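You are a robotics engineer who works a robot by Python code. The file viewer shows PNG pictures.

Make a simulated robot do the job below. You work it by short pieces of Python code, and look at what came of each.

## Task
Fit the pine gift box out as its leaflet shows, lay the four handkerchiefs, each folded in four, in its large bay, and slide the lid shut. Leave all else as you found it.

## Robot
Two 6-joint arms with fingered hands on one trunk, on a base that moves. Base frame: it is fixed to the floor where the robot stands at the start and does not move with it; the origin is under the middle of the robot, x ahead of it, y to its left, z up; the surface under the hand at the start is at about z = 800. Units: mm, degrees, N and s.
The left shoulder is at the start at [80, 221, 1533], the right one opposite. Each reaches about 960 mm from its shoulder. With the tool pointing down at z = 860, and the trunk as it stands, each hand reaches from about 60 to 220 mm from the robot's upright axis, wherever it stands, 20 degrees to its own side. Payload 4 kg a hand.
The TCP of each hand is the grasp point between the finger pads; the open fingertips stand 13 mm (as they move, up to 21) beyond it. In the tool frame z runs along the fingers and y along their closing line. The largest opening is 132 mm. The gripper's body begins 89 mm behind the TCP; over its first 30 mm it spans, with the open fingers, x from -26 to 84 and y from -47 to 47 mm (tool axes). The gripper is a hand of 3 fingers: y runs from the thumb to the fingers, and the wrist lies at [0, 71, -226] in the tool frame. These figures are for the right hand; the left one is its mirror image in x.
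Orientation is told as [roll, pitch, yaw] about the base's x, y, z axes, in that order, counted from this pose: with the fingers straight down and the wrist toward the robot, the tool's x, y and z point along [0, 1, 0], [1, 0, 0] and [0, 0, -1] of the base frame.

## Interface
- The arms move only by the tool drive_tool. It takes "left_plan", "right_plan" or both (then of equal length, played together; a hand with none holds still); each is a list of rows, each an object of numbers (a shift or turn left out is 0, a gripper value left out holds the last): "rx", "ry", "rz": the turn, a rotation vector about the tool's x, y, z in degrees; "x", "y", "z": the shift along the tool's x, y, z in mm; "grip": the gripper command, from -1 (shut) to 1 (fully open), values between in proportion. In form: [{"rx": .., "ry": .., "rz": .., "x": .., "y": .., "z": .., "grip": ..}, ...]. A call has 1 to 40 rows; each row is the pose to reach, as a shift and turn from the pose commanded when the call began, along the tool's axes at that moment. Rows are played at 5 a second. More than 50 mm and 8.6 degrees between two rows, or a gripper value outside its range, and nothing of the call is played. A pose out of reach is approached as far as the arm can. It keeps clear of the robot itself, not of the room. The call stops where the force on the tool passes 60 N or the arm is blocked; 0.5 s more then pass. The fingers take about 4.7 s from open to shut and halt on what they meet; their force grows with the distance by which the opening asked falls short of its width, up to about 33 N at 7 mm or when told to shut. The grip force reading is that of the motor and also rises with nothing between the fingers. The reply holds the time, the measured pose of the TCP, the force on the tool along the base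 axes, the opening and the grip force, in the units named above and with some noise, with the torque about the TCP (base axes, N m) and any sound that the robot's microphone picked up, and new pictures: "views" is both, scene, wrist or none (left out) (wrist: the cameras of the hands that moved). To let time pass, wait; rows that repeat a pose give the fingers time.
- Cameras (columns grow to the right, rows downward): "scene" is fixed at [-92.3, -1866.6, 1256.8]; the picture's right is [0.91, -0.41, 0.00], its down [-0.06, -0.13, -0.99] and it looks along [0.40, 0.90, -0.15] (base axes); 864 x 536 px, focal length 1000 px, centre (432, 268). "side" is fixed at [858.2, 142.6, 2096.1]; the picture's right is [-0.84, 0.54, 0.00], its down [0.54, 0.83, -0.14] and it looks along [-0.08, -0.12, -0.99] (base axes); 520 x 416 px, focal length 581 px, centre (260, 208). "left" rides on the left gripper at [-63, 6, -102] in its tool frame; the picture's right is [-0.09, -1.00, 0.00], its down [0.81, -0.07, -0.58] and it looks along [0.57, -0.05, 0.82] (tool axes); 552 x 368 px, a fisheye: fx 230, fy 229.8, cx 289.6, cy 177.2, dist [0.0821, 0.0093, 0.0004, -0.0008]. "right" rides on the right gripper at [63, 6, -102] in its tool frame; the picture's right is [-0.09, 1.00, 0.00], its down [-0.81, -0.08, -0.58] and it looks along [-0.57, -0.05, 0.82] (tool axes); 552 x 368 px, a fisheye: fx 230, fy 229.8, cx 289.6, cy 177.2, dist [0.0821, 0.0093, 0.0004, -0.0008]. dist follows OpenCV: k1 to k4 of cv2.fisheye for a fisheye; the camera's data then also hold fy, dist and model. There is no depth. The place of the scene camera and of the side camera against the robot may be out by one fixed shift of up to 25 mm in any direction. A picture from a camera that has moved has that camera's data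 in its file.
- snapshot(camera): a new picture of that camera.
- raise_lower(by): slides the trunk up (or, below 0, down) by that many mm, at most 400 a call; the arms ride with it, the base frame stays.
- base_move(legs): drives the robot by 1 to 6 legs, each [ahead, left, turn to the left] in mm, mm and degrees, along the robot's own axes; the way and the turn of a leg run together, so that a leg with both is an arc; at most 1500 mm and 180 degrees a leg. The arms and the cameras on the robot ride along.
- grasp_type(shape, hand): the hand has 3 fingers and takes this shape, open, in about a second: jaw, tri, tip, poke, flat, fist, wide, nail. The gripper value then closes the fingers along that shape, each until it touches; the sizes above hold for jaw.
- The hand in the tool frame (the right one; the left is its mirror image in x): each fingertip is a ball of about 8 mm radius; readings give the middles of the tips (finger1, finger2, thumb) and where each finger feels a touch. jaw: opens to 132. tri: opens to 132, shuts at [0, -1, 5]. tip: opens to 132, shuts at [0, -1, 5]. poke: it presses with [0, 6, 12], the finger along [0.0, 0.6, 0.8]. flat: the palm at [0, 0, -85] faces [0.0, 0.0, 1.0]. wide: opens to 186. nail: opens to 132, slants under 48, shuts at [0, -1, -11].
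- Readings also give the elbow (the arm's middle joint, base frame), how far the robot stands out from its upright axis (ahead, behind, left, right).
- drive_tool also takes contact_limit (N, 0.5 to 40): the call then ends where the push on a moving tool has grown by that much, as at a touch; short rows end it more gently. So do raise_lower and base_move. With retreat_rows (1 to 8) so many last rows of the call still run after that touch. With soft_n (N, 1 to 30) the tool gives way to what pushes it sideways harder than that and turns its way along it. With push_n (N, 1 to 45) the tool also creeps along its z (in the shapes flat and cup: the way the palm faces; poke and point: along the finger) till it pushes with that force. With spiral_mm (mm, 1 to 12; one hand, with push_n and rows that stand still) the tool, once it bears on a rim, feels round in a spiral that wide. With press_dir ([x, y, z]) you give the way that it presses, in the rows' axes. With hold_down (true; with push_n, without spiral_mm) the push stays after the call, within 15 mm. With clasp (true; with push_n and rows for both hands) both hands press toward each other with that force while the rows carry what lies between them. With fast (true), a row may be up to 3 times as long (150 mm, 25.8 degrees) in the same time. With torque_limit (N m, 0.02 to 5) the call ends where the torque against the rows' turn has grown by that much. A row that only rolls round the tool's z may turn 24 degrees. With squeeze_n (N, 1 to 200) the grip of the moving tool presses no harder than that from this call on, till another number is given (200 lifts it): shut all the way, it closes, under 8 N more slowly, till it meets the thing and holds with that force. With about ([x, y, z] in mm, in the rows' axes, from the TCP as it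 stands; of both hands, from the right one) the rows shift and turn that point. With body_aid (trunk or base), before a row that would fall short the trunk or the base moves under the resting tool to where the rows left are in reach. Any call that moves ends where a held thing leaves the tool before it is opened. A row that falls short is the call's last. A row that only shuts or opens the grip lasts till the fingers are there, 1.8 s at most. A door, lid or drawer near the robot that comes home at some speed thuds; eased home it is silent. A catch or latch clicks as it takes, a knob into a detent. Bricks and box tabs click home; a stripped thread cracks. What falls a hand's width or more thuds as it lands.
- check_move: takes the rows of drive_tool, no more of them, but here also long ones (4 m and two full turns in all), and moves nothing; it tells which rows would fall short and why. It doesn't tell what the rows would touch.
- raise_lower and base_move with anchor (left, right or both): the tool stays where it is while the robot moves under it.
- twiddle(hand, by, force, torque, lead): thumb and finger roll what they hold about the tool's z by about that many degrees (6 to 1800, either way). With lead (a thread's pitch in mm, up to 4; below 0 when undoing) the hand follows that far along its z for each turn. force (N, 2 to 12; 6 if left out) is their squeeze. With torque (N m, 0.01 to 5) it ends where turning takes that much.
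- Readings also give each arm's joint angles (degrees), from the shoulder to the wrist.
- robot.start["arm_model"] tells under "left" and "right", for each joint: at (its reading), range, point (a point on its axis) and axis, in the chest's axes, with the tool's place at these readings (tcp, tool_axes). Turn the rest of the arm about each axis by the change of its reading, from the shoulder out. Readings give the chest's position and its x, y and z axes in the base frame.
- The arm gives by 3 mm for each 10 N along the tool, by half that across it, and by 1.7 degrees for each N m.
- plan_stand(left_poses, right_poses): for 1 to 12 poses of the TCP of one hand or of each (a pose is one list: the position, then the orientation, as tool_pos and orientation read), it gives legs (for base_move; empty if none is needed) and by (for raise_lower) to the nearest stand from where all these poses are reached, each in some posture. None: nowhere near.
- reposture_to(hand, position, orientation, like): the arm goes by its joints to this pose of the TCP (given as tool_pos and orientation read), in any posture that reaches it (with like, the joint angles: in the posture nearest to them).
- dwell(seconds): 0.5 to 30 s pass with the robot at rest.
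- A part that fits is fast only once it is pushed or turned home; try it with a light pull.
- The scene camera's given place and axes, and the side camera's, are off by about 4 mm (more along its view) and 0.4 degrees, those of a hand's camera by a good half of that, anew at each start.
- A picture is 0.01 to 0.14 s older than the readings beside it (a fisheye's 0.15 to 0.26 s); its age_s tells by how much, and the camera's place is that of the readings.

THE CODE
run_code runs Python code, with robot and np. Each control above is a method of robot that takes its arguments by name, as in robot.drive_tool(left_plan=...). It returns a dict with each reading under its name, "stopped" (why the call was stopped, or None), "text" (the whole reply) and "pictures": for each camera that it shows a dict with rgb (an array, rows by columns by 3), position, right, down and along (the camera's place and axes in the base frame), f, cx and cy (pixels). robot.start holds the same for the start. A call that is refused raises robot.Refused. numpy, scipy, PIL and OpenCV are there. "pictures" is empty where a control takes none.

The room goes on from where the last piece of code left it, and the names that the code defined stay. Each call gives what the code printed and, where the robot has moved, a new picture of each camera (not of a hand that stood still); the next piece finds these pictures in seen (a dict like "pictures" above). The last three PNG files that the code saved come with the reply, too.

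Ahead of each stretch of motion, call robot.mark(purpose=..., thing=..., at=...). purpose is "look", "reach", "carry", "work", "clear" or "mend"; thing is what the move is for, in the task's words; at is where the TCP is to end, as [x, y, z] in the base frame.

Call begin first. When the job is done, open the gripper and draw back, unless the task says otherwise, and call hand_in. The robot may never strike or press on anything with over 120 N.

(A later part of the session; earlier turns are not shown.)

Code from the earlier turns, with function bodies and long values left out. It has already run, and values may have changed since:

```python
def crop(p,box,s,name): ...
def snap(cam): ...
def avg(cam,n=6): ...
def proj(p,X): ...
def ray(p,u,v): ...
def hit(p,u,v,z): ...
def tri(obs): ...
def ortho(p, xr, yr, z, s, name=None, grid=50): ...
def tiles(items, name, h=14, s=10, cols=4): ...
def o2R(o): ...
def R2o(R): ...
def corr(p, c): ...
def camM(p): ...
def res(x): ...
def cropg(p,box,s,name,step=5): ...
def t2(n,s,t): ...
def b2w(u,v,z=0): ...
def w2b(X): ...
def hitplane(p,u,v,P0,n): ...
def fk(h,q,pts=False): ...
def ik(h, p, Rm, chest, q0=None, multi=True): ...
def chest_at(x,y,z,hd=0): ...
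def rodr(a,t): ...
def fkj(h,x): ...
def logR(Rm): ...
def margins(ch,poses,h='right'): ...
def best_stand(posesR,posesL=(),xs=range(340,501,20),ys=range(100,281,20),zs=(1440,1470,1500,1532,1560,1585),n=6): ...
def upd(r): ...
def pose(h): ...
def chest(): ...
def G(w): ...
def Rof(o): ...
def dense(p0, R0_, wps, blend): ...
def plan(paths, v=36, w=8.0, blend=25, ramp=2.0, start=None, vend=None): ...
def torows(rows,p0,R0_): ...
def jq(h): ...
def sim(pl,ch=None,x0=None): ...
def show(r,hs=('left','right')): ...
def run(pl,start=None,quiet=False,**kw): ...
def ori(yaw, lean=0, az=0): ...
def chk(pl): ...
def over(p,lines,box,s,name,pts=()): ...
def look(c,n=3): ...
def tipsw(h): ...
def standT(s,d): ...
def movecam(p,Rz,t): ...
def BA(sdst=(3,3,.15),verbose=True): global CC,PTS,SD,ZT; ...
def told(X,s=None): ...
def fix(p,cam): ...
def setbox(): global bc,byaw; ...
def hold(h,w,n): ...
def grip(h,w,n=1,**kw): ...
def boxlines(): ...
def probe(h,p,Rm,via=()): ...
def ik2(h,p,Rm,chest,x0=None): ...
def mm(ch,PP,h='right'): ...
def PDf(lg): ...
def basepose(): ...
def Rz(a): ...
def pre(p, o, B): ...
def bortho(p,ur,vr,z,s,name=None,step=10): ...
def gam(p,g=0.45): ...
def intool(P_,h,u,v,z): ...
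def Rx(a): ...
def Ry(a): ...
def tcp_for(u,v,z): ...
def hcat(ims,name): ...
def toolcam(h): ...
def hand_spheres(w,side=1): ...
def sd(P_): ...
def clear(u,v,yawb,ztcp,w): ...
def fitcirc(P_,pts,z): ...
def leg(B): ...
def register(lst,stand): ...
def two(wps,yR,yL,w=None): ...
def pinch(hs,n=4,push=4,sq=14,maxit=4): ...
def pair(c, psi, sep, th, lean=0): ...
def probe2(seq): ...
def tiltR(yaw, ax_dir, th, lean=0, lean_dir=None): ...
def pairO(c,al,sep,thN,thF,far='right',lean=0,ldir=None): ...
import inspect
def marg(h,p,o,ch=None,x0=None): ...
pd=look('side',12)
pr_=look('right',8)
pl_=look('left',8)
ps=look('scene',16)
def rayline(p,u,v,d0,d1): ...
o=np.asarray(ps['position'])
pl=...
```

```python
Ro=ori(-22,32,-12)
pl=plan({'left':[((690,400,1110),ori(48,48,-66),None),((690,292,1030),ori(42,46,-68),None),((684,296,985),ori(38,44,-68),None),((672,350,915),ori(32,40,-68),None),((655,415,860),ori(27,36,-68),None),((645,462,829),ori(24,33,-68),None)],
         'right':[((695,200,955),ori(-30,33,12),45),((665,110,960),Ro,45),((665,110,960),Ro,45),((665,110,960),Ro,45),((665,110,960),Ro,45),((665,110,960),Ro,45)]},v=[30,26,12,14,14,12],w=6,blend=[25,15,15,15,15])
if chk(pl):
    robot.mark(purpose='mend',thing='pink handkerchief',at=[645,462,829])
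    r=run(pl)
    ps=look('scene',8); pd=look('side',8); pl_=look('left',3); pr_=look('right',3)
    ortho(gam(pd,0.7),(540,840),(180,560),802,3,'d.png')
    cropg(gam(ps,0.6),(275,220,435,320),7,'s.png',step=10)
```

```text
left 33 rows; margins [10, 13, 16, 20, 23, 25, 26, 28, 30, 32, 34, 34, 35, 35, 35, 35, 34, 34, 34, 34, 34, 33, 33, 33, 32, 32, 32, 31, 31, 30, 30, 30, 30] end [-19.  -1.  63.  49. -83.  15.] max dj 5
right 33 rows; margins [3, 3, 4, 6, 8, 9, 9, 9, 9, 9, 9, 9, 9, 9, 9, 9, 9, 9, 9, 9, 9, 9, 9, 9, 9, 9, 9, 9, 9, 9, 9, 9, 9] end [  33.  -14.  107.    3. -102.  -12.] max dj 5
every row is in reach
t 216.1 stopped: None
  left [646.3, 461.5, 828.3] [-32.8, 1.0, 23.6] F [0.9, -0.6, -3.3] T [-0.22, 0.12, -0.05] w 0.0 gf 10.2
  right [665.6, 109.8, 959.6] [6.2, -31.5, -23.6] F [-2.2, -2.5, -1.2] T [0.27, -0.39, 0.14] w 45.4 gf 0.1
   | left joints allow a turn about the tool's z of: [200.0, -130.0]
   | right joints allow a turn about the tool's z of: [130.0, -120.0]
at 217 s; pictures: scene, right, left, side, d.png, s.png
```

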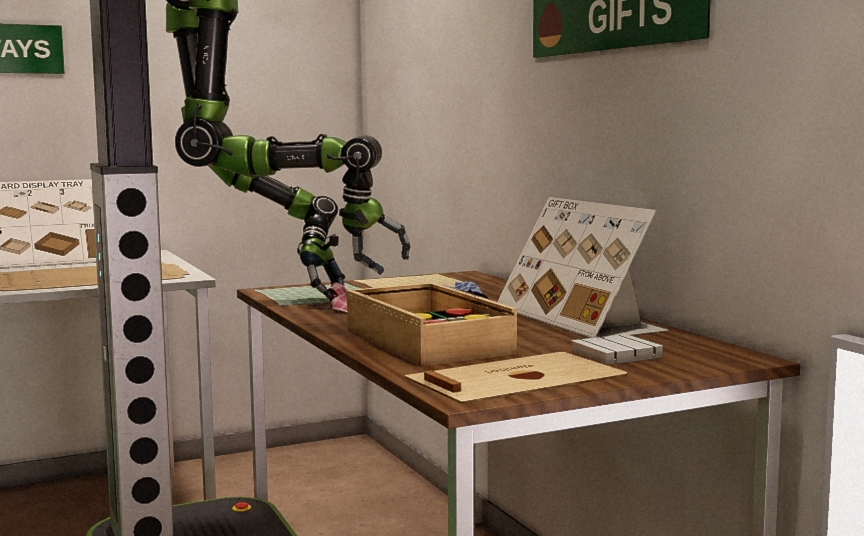

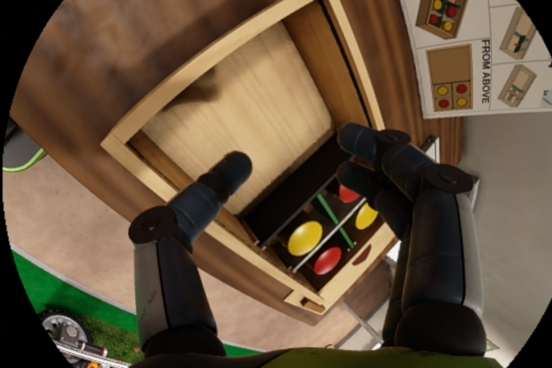

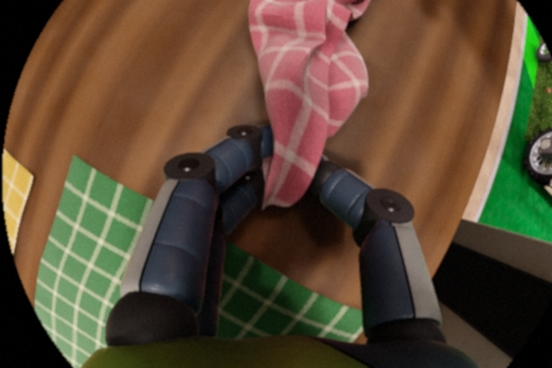

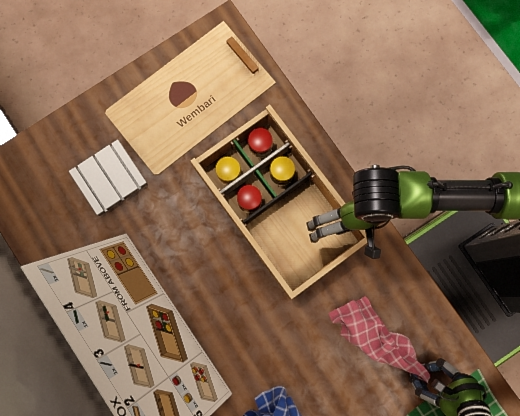

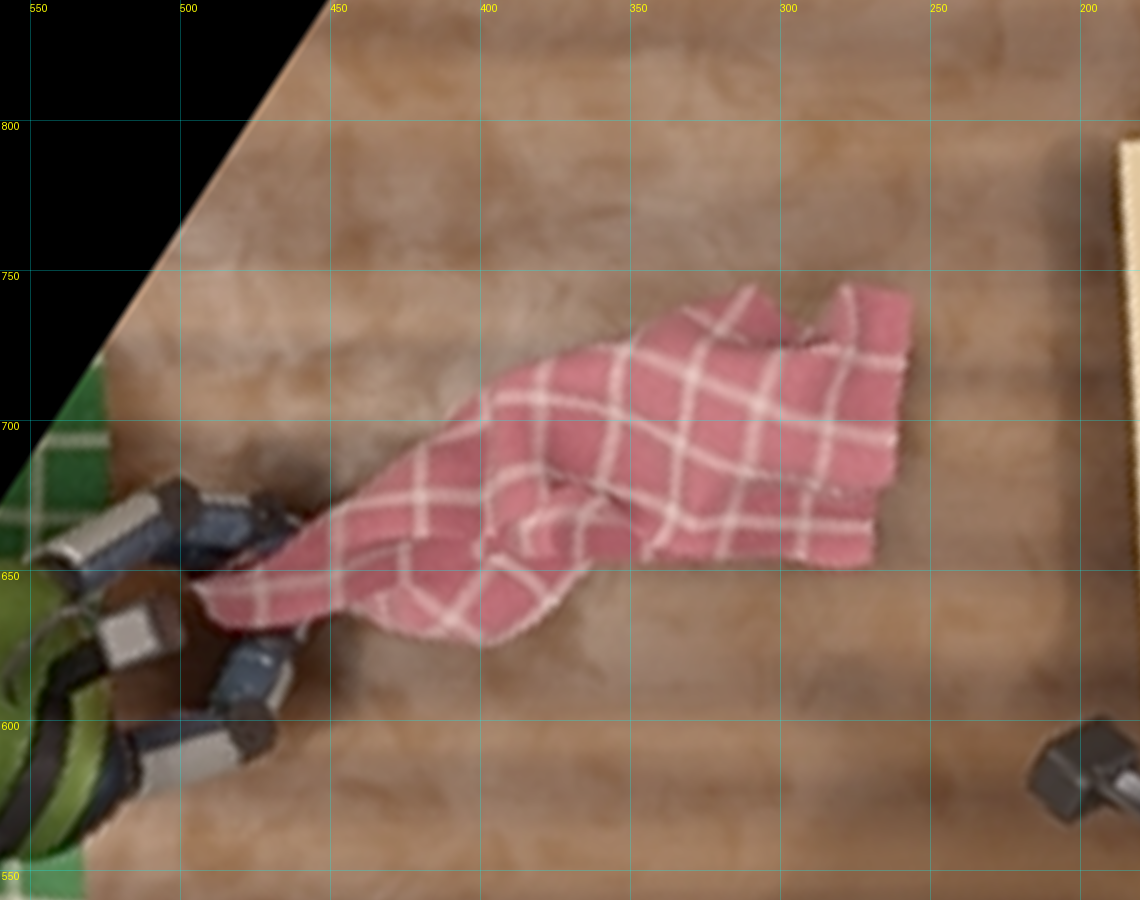

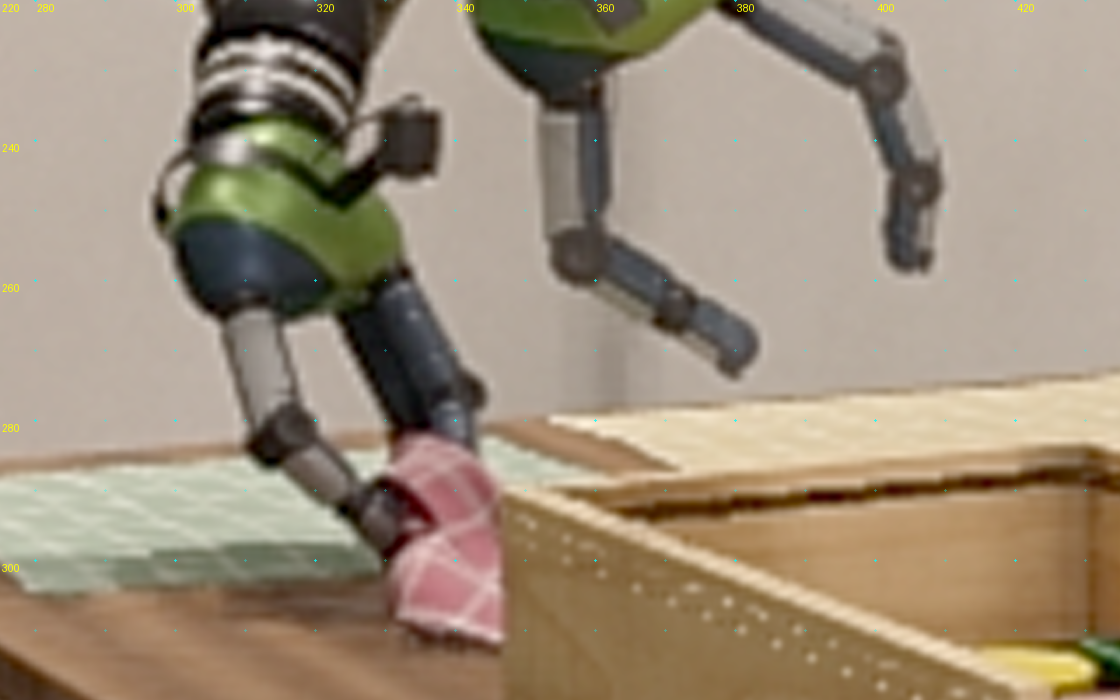

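```python
pl=plan({'left':[((645,466,824),ori(24,33,-68),48),((645,468,825),ori(24,33,-68),48),((636,490,868),ori(16,22,-60),48),((636,492,895),ori(4,10,-20),40)],
         'right':[((664,150,958),ori(-18,29,-10),40),((662,215,945),ori(-12,23,-6),40),((658,262,918),ori(-5,16,-2),40),((655,280,885),ori(0,10,0),40)]},v=[9,12,14,14],w=5,blend=[3,10,15])
if chk(pl):
    robot.mark(purpose='mend',thing='pink handkerchief',at=[655,280,885])
    r=run(pl)
    pd=look('side',8); pl_=look('left',4); pr_=look('right',4)
    ortho(gam(pr_,0.7),(570,790),(220,420),803,4,'r.png')
    ortho(gam(pl_,0.7),(560,780),(340,560),803,4,'l.png')
    ortho(gam(pd,0.7),(540,840),(180,560),802,3,'d.png')
```

```text
left 20 rows; margins [30, 30, 30, 30, 30, 30, 30, 30, 30, 29, 29, 27, 25, 22, 19, 16, 14, 11, 8, 8] end [ -33.   -1.   84.   22. -105.   37.] max dj 5
right 20 rows; margins [8, 8, 8, 8, 7, 7, 7, 7, 7, 6, 5, 4, 4, 3, 2, 2, 2, 2, 2, 2] end [  -3.   -7.   88.    1. -111.    3.] max dj 3
every row is in reach
t 221.6 stopped: None
  left [635.8, 491.8, 895.4] [-4.3, -9.4, 4.5] F [0.6, -0.4, -0.9] T [0.05, 0.09, -0.01] w 39.7 gf 0.0
  right [655.7, 279.9, 885.0] [0.0, -9.9, 0.0] F [-0.6, -1.1, -0.4] T [0.16, -0.09, 0.02] w 40.0 gf 0.1
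   | left joints allow a turn about the tool's z of: [210.0, -120.0]
   | right joints allow a turn about the tool's z of: [160.0, -170.0]
at 222 s; pictures: scene, right, left, side, r.png, l.png, d.png
```

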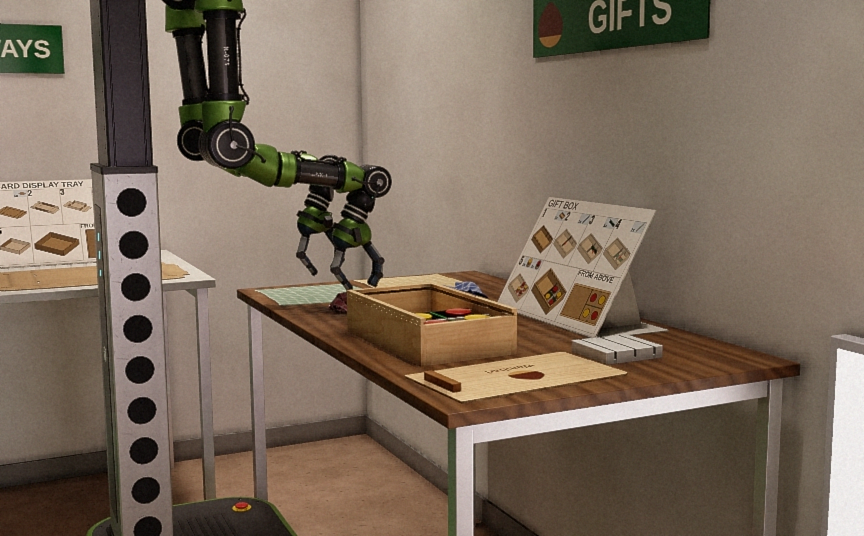

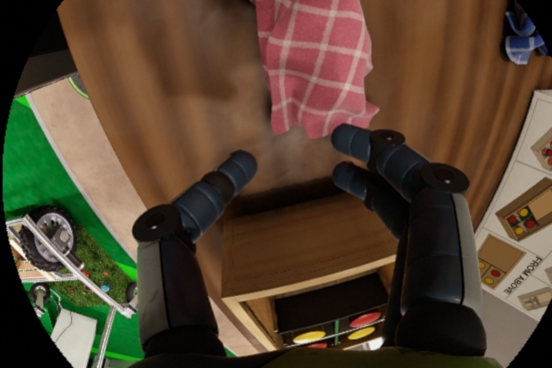

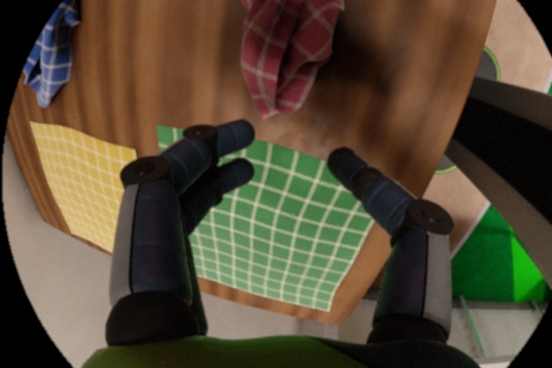

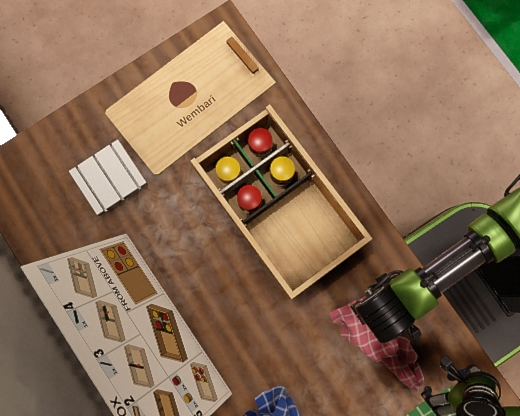

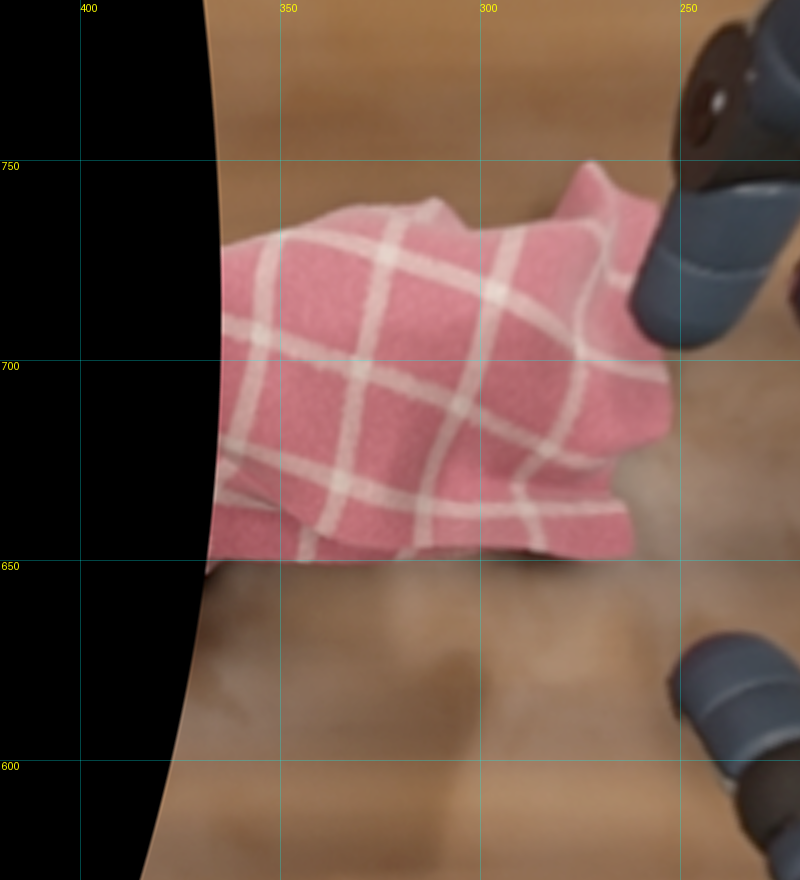

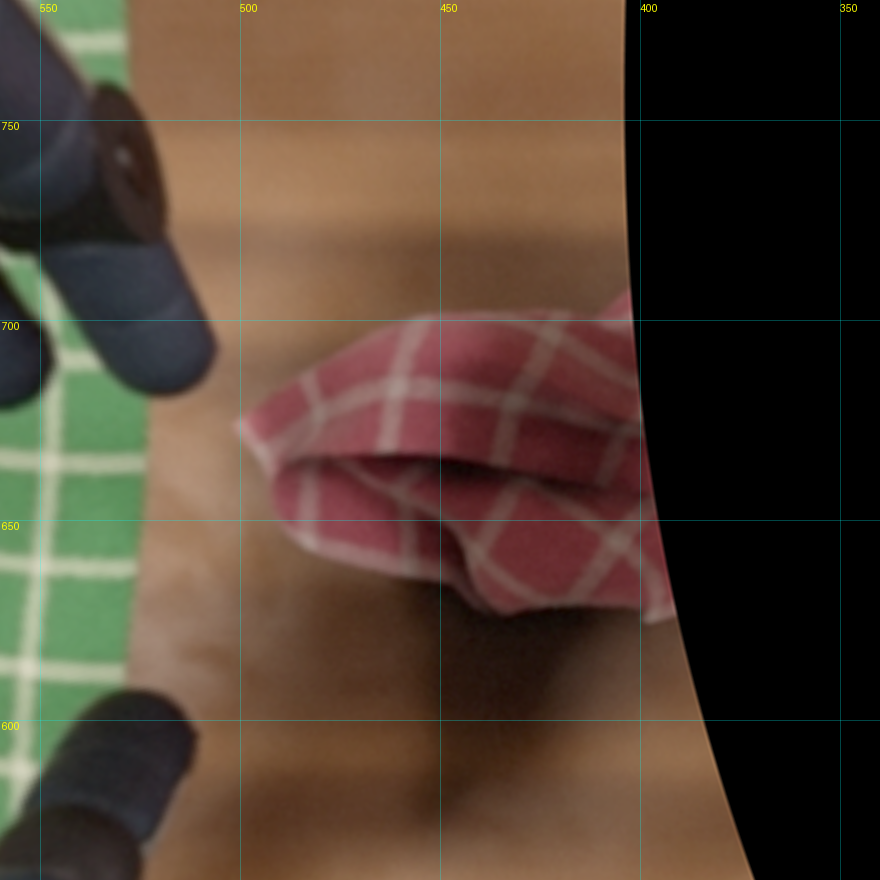

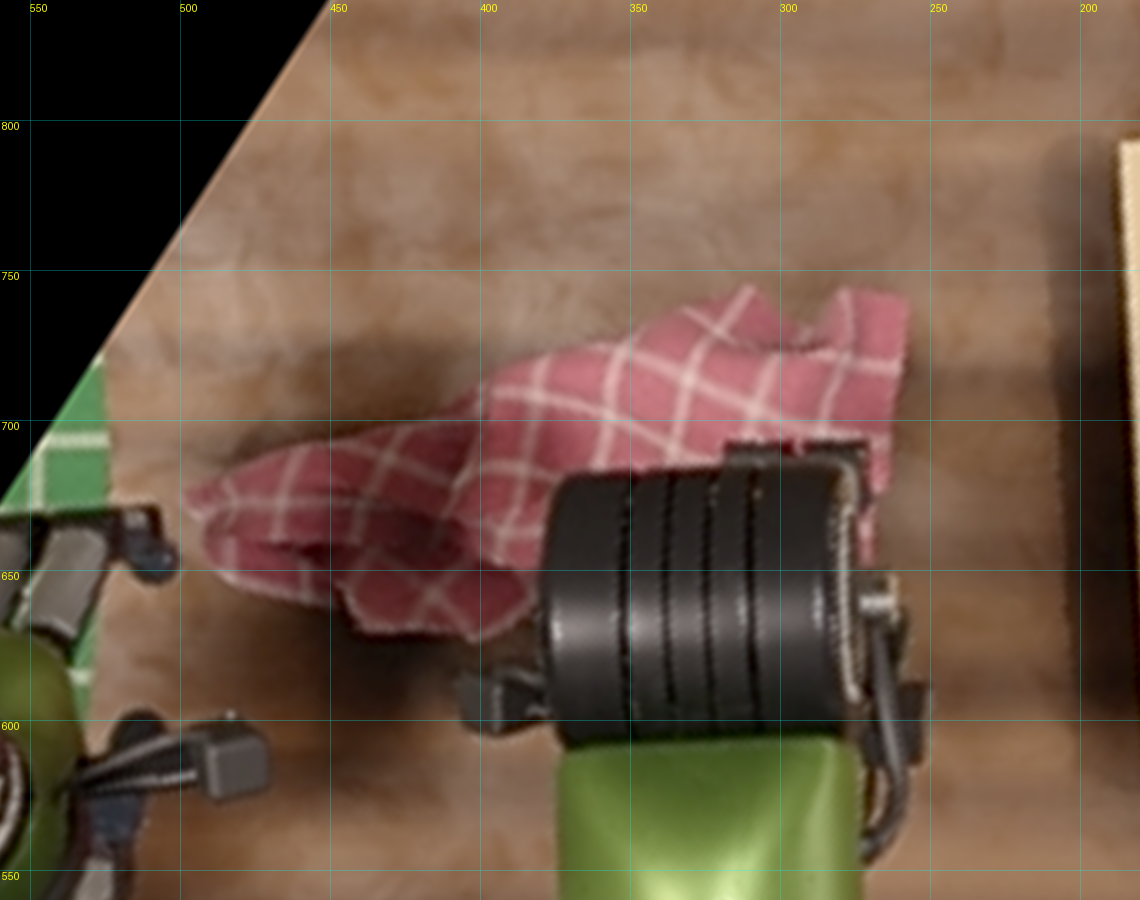

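```python
pd=look('side',14); pl_=look('left',10); pr_=look('right',10); ps=look('scene',12)
a=cropg(gam(pl_,0.55),(225,0,365,130),7,None,step=10)
b=cropg(gam(pr_,0.75),(245,0,395,150),6.07,None,step=10)
hcat([a,b],'w.png') if 'name' in inspect.signature(hcat).parameters else None
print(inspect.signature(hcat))
cropg(gam(pd,0.55),(365,325,435,395),14,'d.png',step=5)
cropg(gam(ps,0.5),(320,280,360,320),22,'s.png',step=5)
```

```text
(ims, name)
at 222 s; pictures: w.png, d.png, s.png
```

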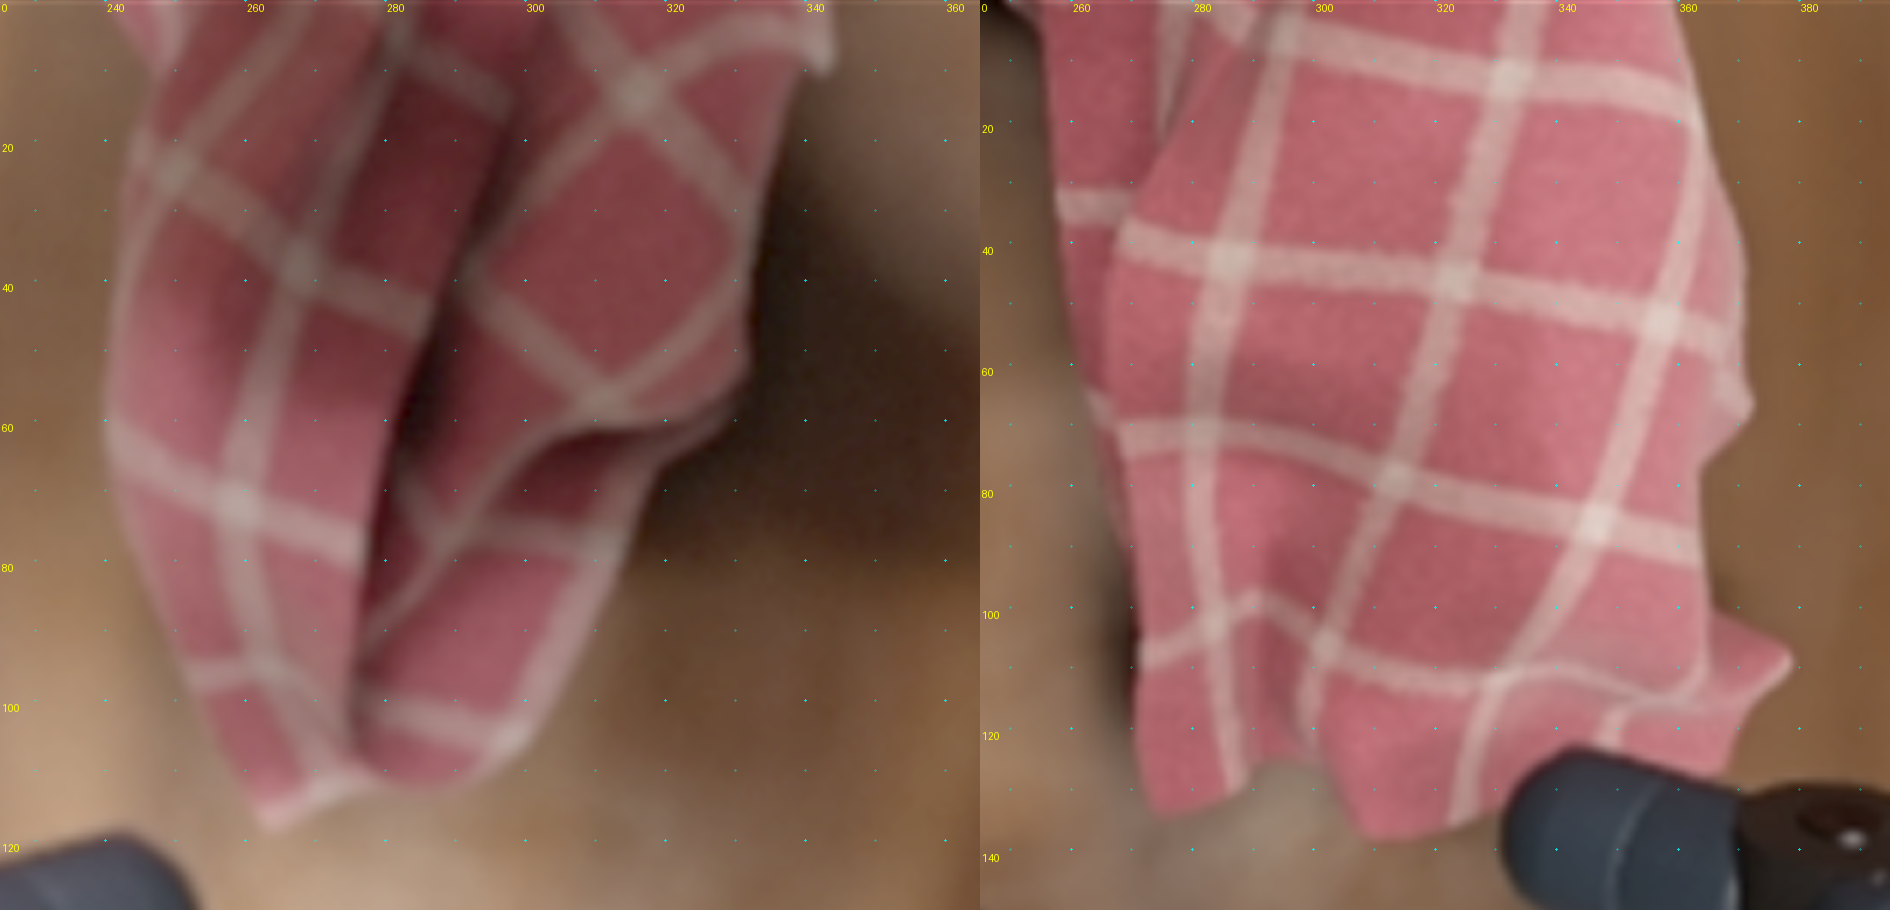

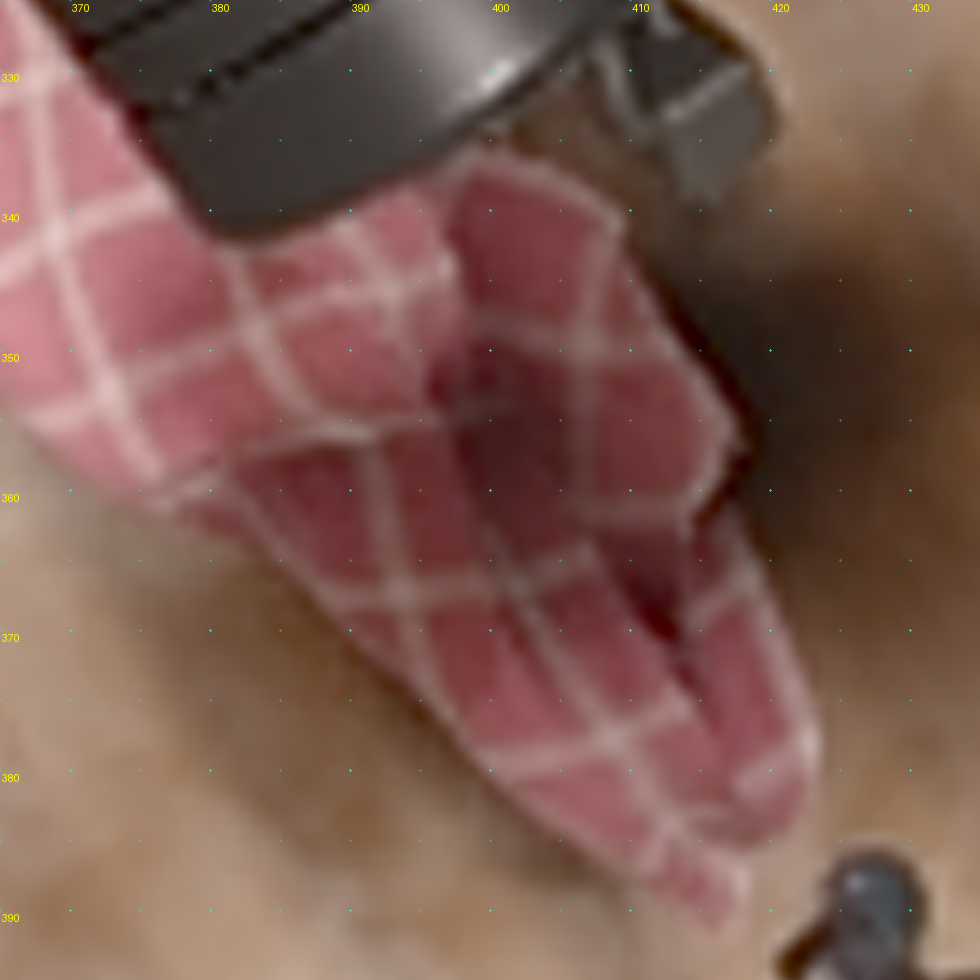

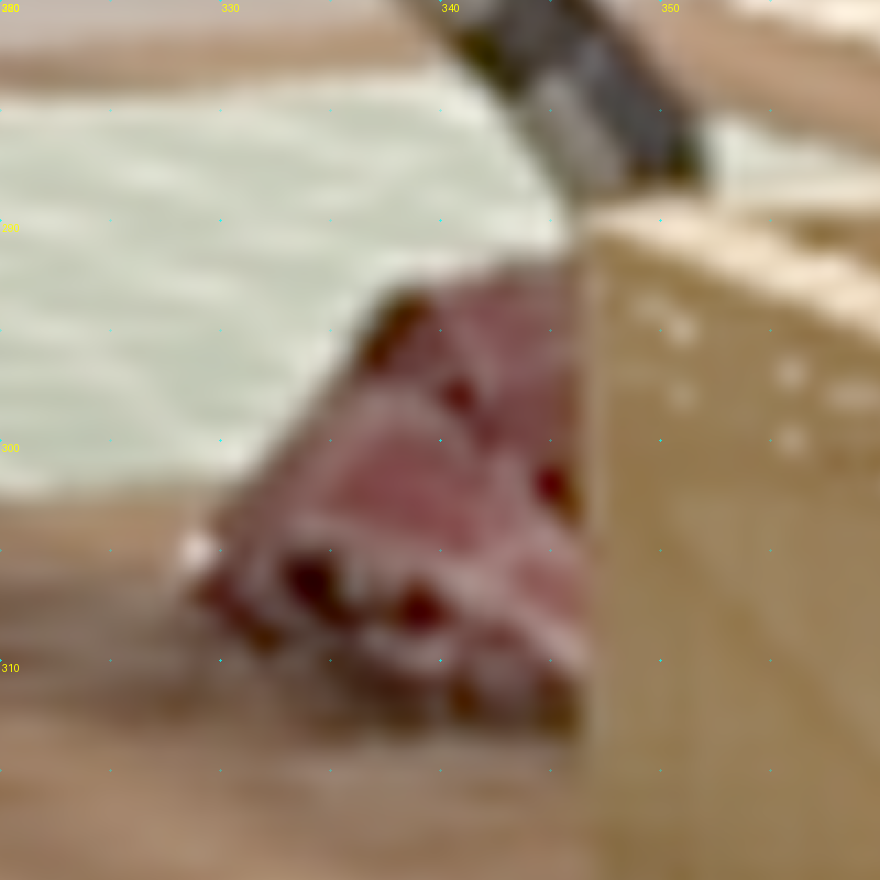

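```python
print('right high')
for P in [(700,420,1210),(740,420,1210),(700,480,1210),(760,380,1210)]:
    print(P)
    for yaw in [-30,-52,-75,-100,-130]:
        print('  ',yaw,[[marg('right',P,ori(yaw,ln,az)) for ln in (30,45,60)] for az in (yaw+90,yaw+120,yaw+150)])
print('left low')
for P in [(680,570,1000),(700,470,950)]:
    print(P)
    for yaw in [0,20,40,60]:
        print('  ',yaw,[[marg('left',P,ori(yaw,ln,az)) for ln in (50,65,80)] for az in (yaw-90,yaw-75,yaw-60)])
```

```text
right high
(700, 420, 1210)
   -30 [[-19, -12, -7], [-24, -20, -19], [-28, -26, -25]]
   -52 [[-4, 7, 8], [-8, -4, -1], [-13, -10, -9]]
   -75 [[4, 2, 0], [10, 10, 5], [4, 8, 9]]
   -100 [[2, 1, 2], [2, 3, -3], [8, 9, 3]]
   -130 [[6, 9, 9], [1, 3, -11], [1, 0, -6]]
(740, 420, 1210)
   -30 [[-19, -12, -6], [-24, -20, -18], [-28, -26, -26]]
   -52 [[-4, 7, 15], [-8, -3, 0], [-13, -10, -9]]
   -75 [[10, 7, 7], [10, 16, 13], [5, 9, 10]]
   -100 [[7, 6, 8], [8, 8, 4], [14, 16, 10]]
   -130 [[11, 13, 13], [6, 7, 4], [6, 7, 1]]
(700, 480, 1210)
   -30 [[-13, -4, 3], [-17, -13, -11], [-21, -19, -18]]
   -52 [[3, 9, 10], [-1, 6, 9], [-6, -2, -1]]
   -75 [[7, 4, 5], [11, 11, 9], [12, 17, 19]]
   -100 [[6, 6, 10], [5, 5, 1], [9, 11, 7]]
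   -130 [[10, 9, 6], [6, 1, -16], [4, 5, -1]]
(760, 380, 1210)
   -30 [[-23, -16, -11], [-27, -24, -23], [-32, -31, -30]]
   -52 [[-8, 2, 10], [-12, -8, -5], [-17, -14, -14]]
   -75 [[8, 9, 9], [5, 13, 14], [0, 4, 5]]
   -100 [[8, 6, 7], [10, 10, 5], [17, 17, 11]]
   -130 [[10, 12, 17], [6, 7, 4], [7, 9, 3]]
left low
(680, 570, 1000)
   0 [[-18, -18, -18], [-8, -7, -7], [3, 7, 9]]
   20 [[-6, -6, -7], [6, 8, 8], [9, 4, 2]]
   40 [[10, 8, 9], [7, 2, 1], [4, 0, 0]]
   60 [[4, 0, 1], [2, -1, 0], [2, -1, -1]]
(700, 470, 950)
   0 [[-1, 0, -99], [9, 12, 12], [21, 23, 24]]
   20 [[13, 13, 11], [22, 21, 24], [18, 14, 15]]
   40 [[20, 19, 23], [16, 13, 15], [14, 11, 12]]
   60 [[13, 12, 15], [13, 11, 13], [15, 13, 1]]
at 222 s; pictures: none, as the robot has not moved
```

```python
pl=plan({'left':[((655,540,950),ori(22,35,-45),45),((690,590,1000),ori(35,62,-52),45)],
         'right':[((690,283,905),ori(-60,6,0),32),((723.5,280,856),ori(-140),32)]},v=[22,16],w=8.3,blend=[20])
if chk(pl):
    robot.mark(purpose='mend',thing='pink handkerchief',at=[724,280,815])
    r=run(pl)
    pr_=look('right',6)
    ortho(gam(pr_,0.7),(650,800),(210,360),804,6,'r.png',grid=10)
```

```text
left 19 rows; margins [8, 9, 11, 12, 14, 15, 16, 15, 14, 14, 14, 13, 12, 11, 10, 9, 8, 7, 6] end [  18.  -14.   93.   62. -107.   -3.] max dj 4
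right 19 rows; margins [1, 1, 1, 2, 3, 5, 7, 10, 14, 18, 22, 21, 21, 21, 21, 21, 21, 21, 21] end [  6.  -8.  82.  37. -50. 117.] max dj 8
every row is in reach
t 226.0 stopped: None
  left [690.8, 591.0, 999.4] [-61.8, -2.6, 36.2] F [1.7, -1.7, -4.2] T [-0.39, -0.09, -0.1] w 45.4 gf 0.0
  right [723.8, 280.4, 856.5] [0.2, 0.1, -140.2] F [0.2, -0.3, -0.2] T [0.05, 0.03, 0.01] w 31.4 gf 0.1
   | left joints allow a turn about the tool's z of: [160.0, -170.0]
   | right joints allow a turn about the tool's z of: [30.0, -310.0]
at 226 s; pictures: scene, right, left, side, r.png
```

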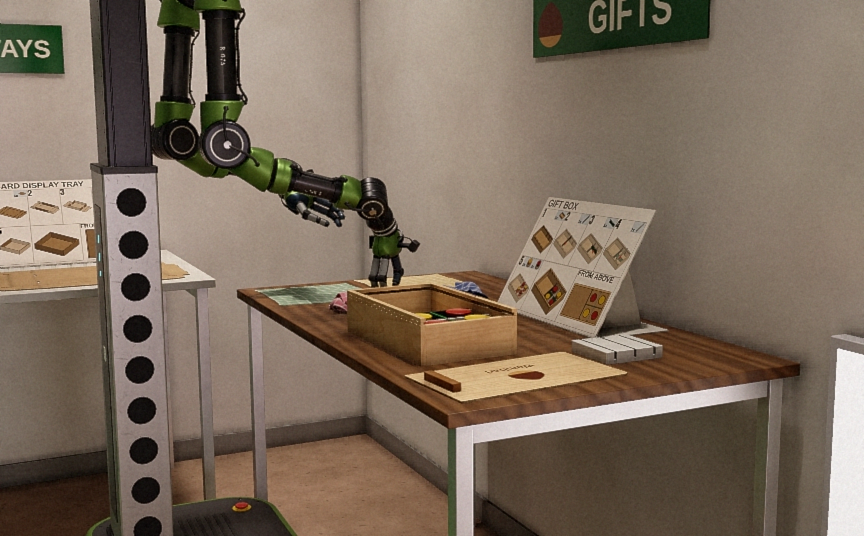

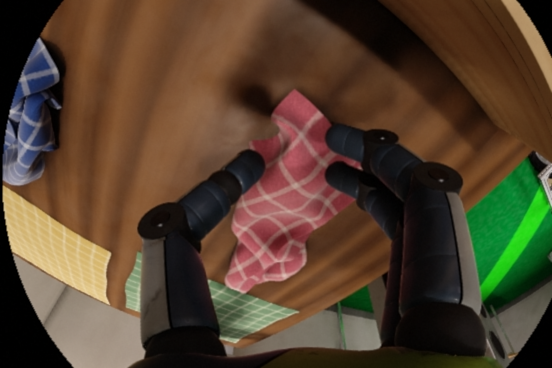

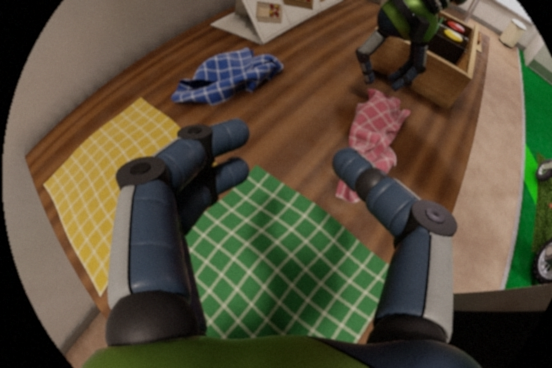

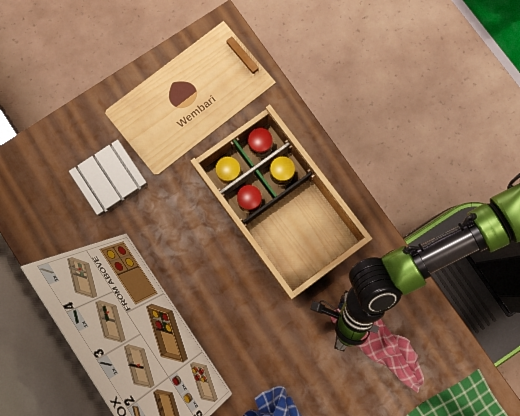

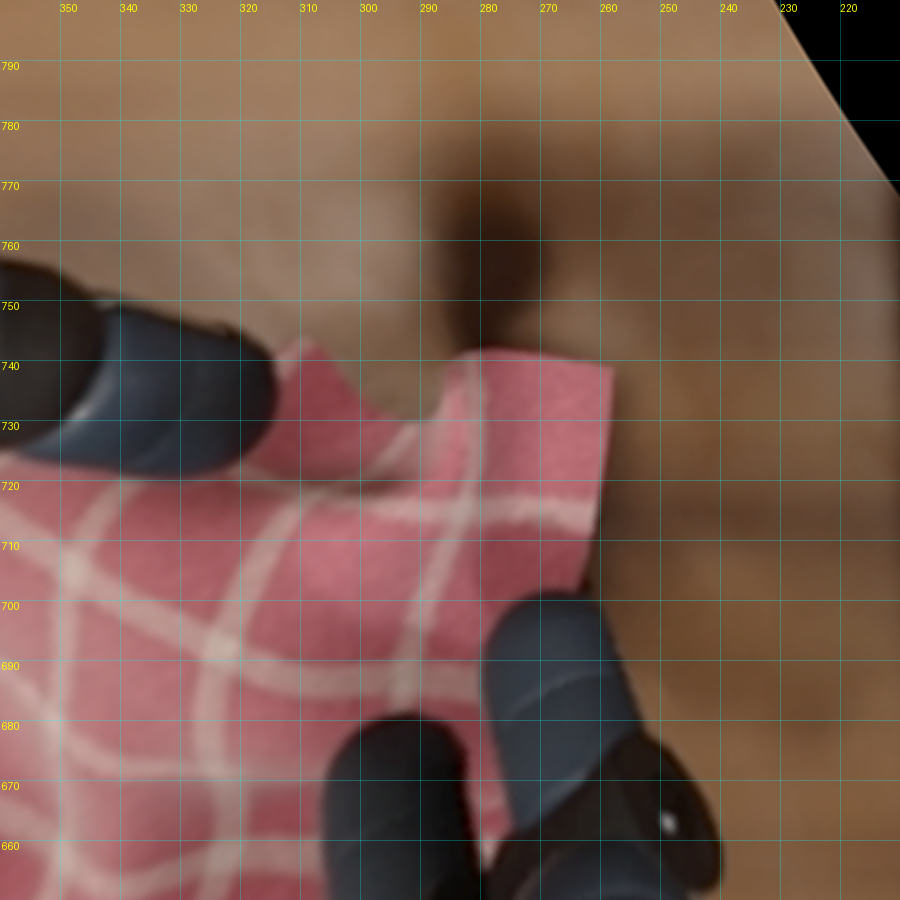

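```python
pl=plan({'right':[((719.5,275.5,820),ori(-140),32)]},v=14)
r=run(pl)
r=pinch(['right'],n=5)
pl=plan({'right':[((719,280,860),ori(-138),None),((718,330,980),ori(-122,18,-25),None),((725,400,1110),ori(-105,34,-10),None),((730,430,1205),ori(-95,45,5),None)]},v=[14,26,30,26],w=7,blend=[10,30,30])
if r['right_finger_force']>8 and chk(pl):
    robot.mark(purpose='mend',thing='pink handkerchief',at=[730,430,1205])
    r=run(pl)
    ps=look('scene',8); pl_=look('left',4)
    cropg(gam(ps,0.6),(300,110,440,310),5.5,'s.png',step=10)
    cropg(gam(pl_,0.7),(150,0,450,220),4,'l.png',step=10)
```

```text
t 227.3 stopped: None
  right [719.0, 275.6, 820.2] [0.2, 0.1, -140.1] F [0.9, -0.7, -0.1] T [0.11, 0.13, 0.05] w 31.4 gf 0.1
   | right joints allow a turn about the tool's z of: [30.0, -310.0]
t 228.9 stopped: None
  right [719.7, 275.3, 814.4] [0.3, 0.0, -140.1] F [-0.9, -0.2, 4.2] T [-0.05, 0.11, 0.02] w 32.0 gf 0.1
   | left_mean force: [1.67, -1.74, -4.21]
   | right_mean force: [0.21, -0.25, 1.06]
   | right joints allow a turn about the tool's z of: [30.0, -310.0]
t 231.6 stopped: None
  right [720.0, 275.5, 815.2] [-0.1, 0.0, -140.1] F [0.4, 0.6, 3.2] T [-0.05, -0.04, 0.0] w 0.0 gf 14.6
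   | left_mean force: [1.72, -1.76, -4.25]
   | right_mean force: [-0.28, 0.59, 2.76]
   | right_touch: [-, -, [2.1, -4.2, 11.7]]
   | right joints allow a turn about the tool's z of: [30.0, -310.0]
right 19 rows; margins [23, 22, 21, 21, 19, 18, 16, 14, 13, 12, 11, 11, 11, 11, 11, 10, 8, 6, 5] end [-21. -20. 140.  29. -64. 100.] max dj 6
every row is in reach
t 236.1 stopped: None
  right [728.3, 430.1, 1203.3] [44.6, 7.2, -91.9] F [-3.0, -4.2, -3.0] T [0.45, -0.65, 0.32] w 0.0 gf 14.1
   | right joints allow a turn about the tool's z of: [40.0, -70.0]
at 237 s; pictures: scene, right, side, s.png, l.png
```

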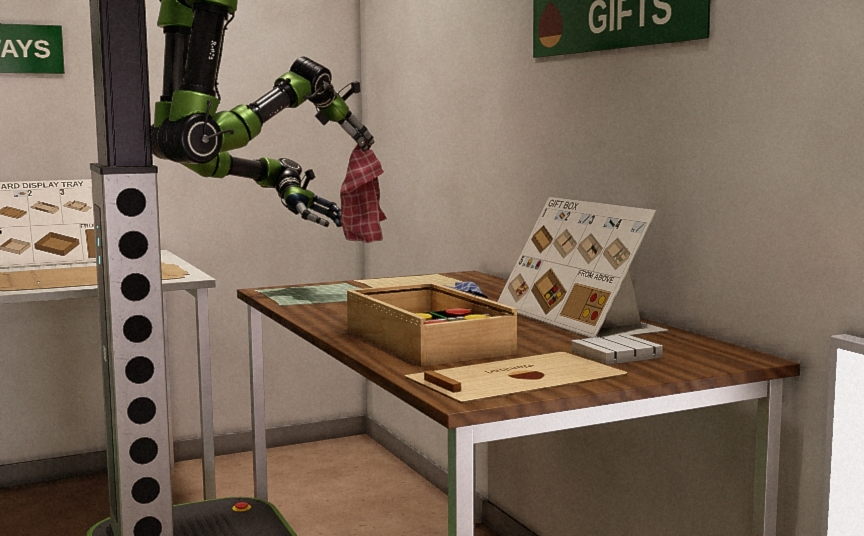

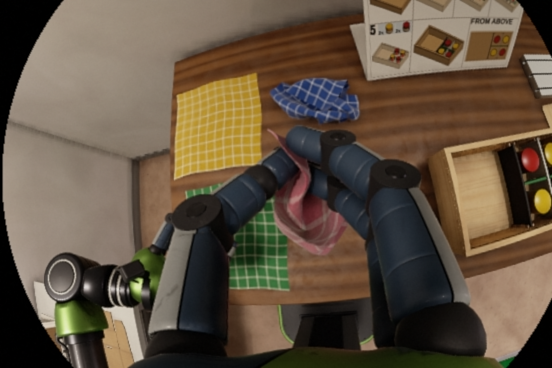

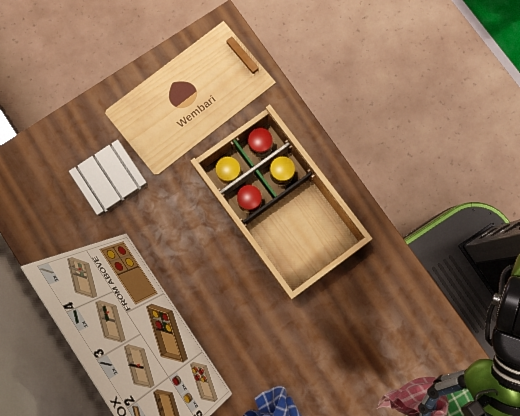

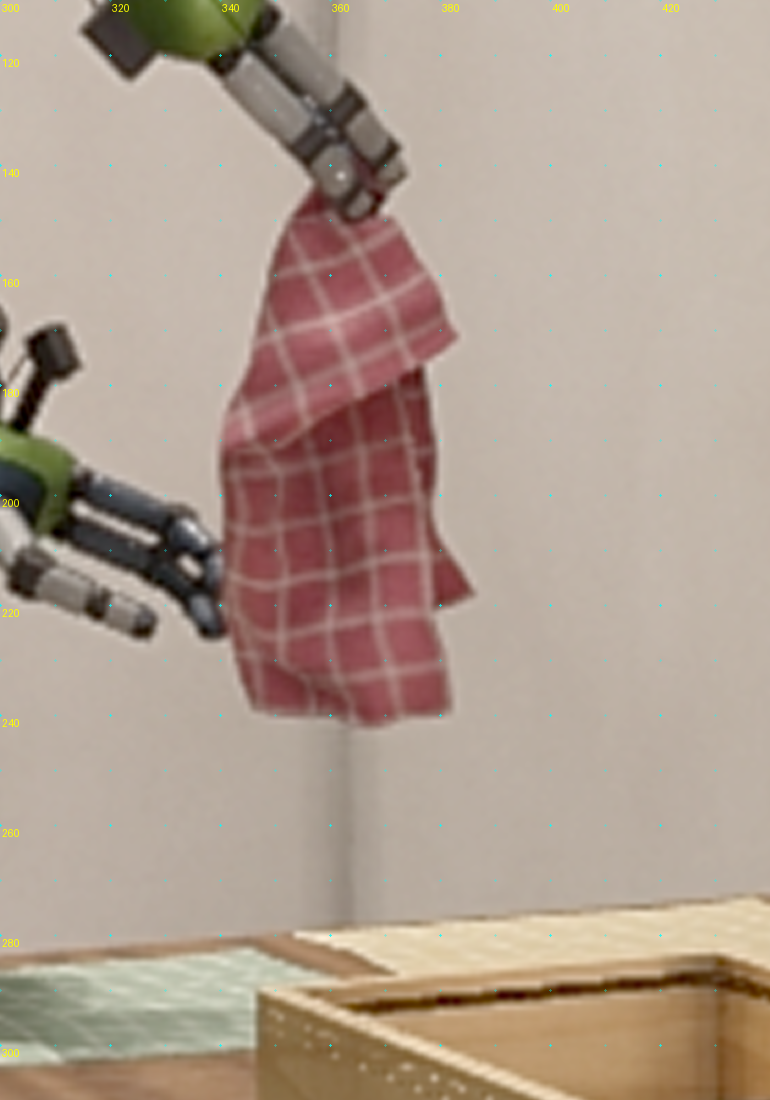

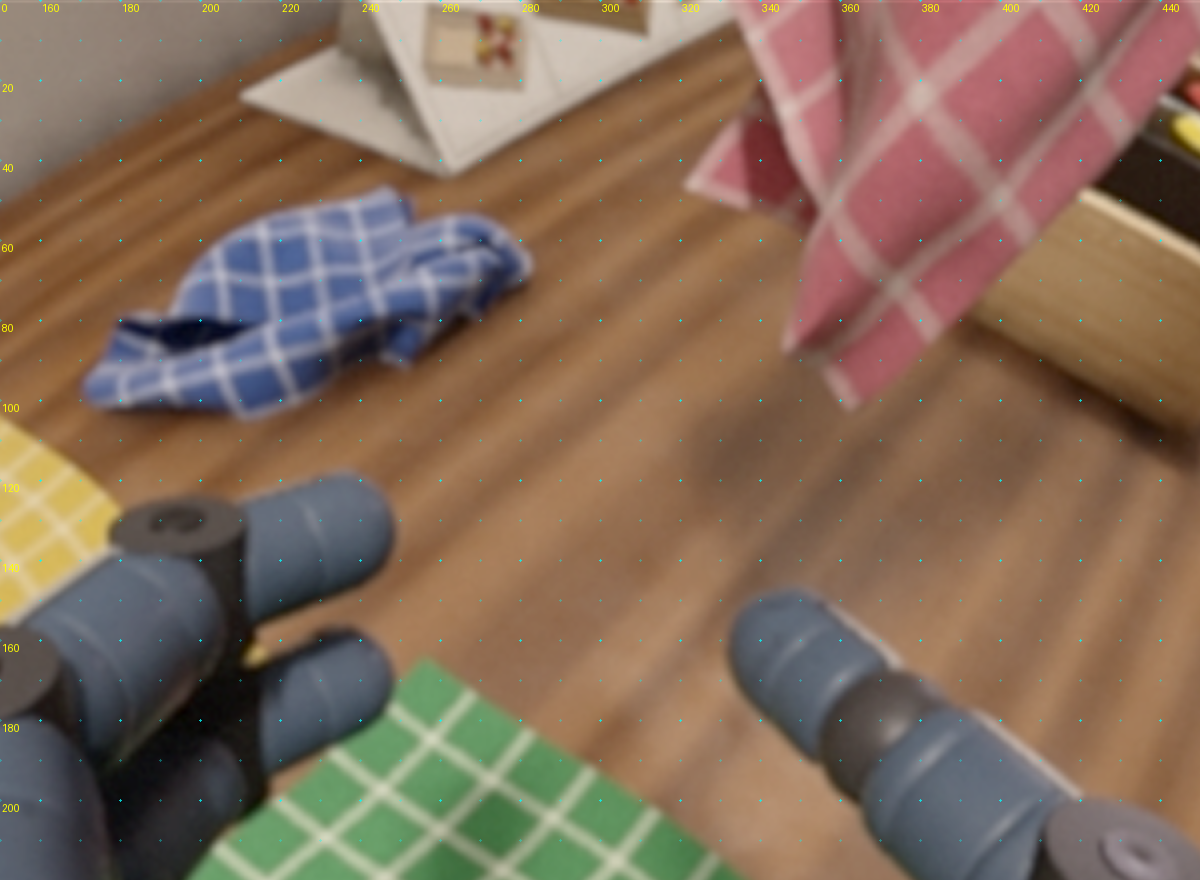

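```python
ps=look('scene',16); pl_=look('left',10); pd=look('side',10); pr_=look('right',6)
Q={'Q1':(386,218),'Q2':(382,239),'Q3':(346,239),'Q4':(370,242)}
Pp={'P1':(321,46),'P2':(345,87),'P3':(361,101)}
for a in Q:
    for b in Pp:
        X,e=tri([(ps,*Q[a]),(pl_,*Pp[b])]); print(a,b,X.round(),e,proj(pd,X).round())
cropg(gam(ps,0.6),(330,135,400,250),10,'s.png',step=5)
cropg(gam(pl_,0.7),(300,0,480,120),7,'l.png',step=10)
cropg(gam(pd,0.6),(365,360,460,416),12,'d.png',step=5)
```

```text
Q1 P1 [773. 452. 996.] [array([-6.2,  7.5]), array([ -8.4, -23.5])] [386. 417.]
Q1 P2 [753. 460. 986.] [array([-15. ,  11.6]), array([-20.5, -45.1])] [397. 414.]
Q1 P3 [742. 461. 985.] [array([-19.2,  12.1]), array([-27. , -53.8])] [402. 410.]
Q2 P1 [771. 434. 964.] [array([-0.3,  0.4]), array([-0.4, -1. ])] [378. 405.]
Q2 P2 [749. 436. 949.] [array([-8.9,  6.7]), array([-10.4, -22.3])] [386. 397.]
Q2 P3 [736. 432. 946.] [array([-13.3,   8.2]), array([-15.6, -30.6])] [391. 392.]
Q3 P1 [719. 497. 982.] [array([ 7.3, -8.4]), array([12.5, 32.3])] [422. 420.]
Q3 P2 [704. 489. 967.] [array([ 2.7, -2. ]), array([4.2, 8.6])] [425. 410.]
Q3 P3 [694. 483. 963.] [array([-0.1,  0.1]), array([-0.2, -0.3])] [426. 404.]
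Q4 P1 [754. 451. 965.] [array([ 2.9, -3.5]), array([ 3.9, 10.3])] [391. 408.]
Q4 P2 [734. 449. 949.] [array([-4.3,  3.2]), array([ -5.4, -11.4])] [397. 399.]
Q4 P3 [722. 445. 946.] [array([-8.3,  5. ]), array([-10.3, -19.8])] [400. 393.]
at 237 s; pictures: s.png, l.png, d.png
```

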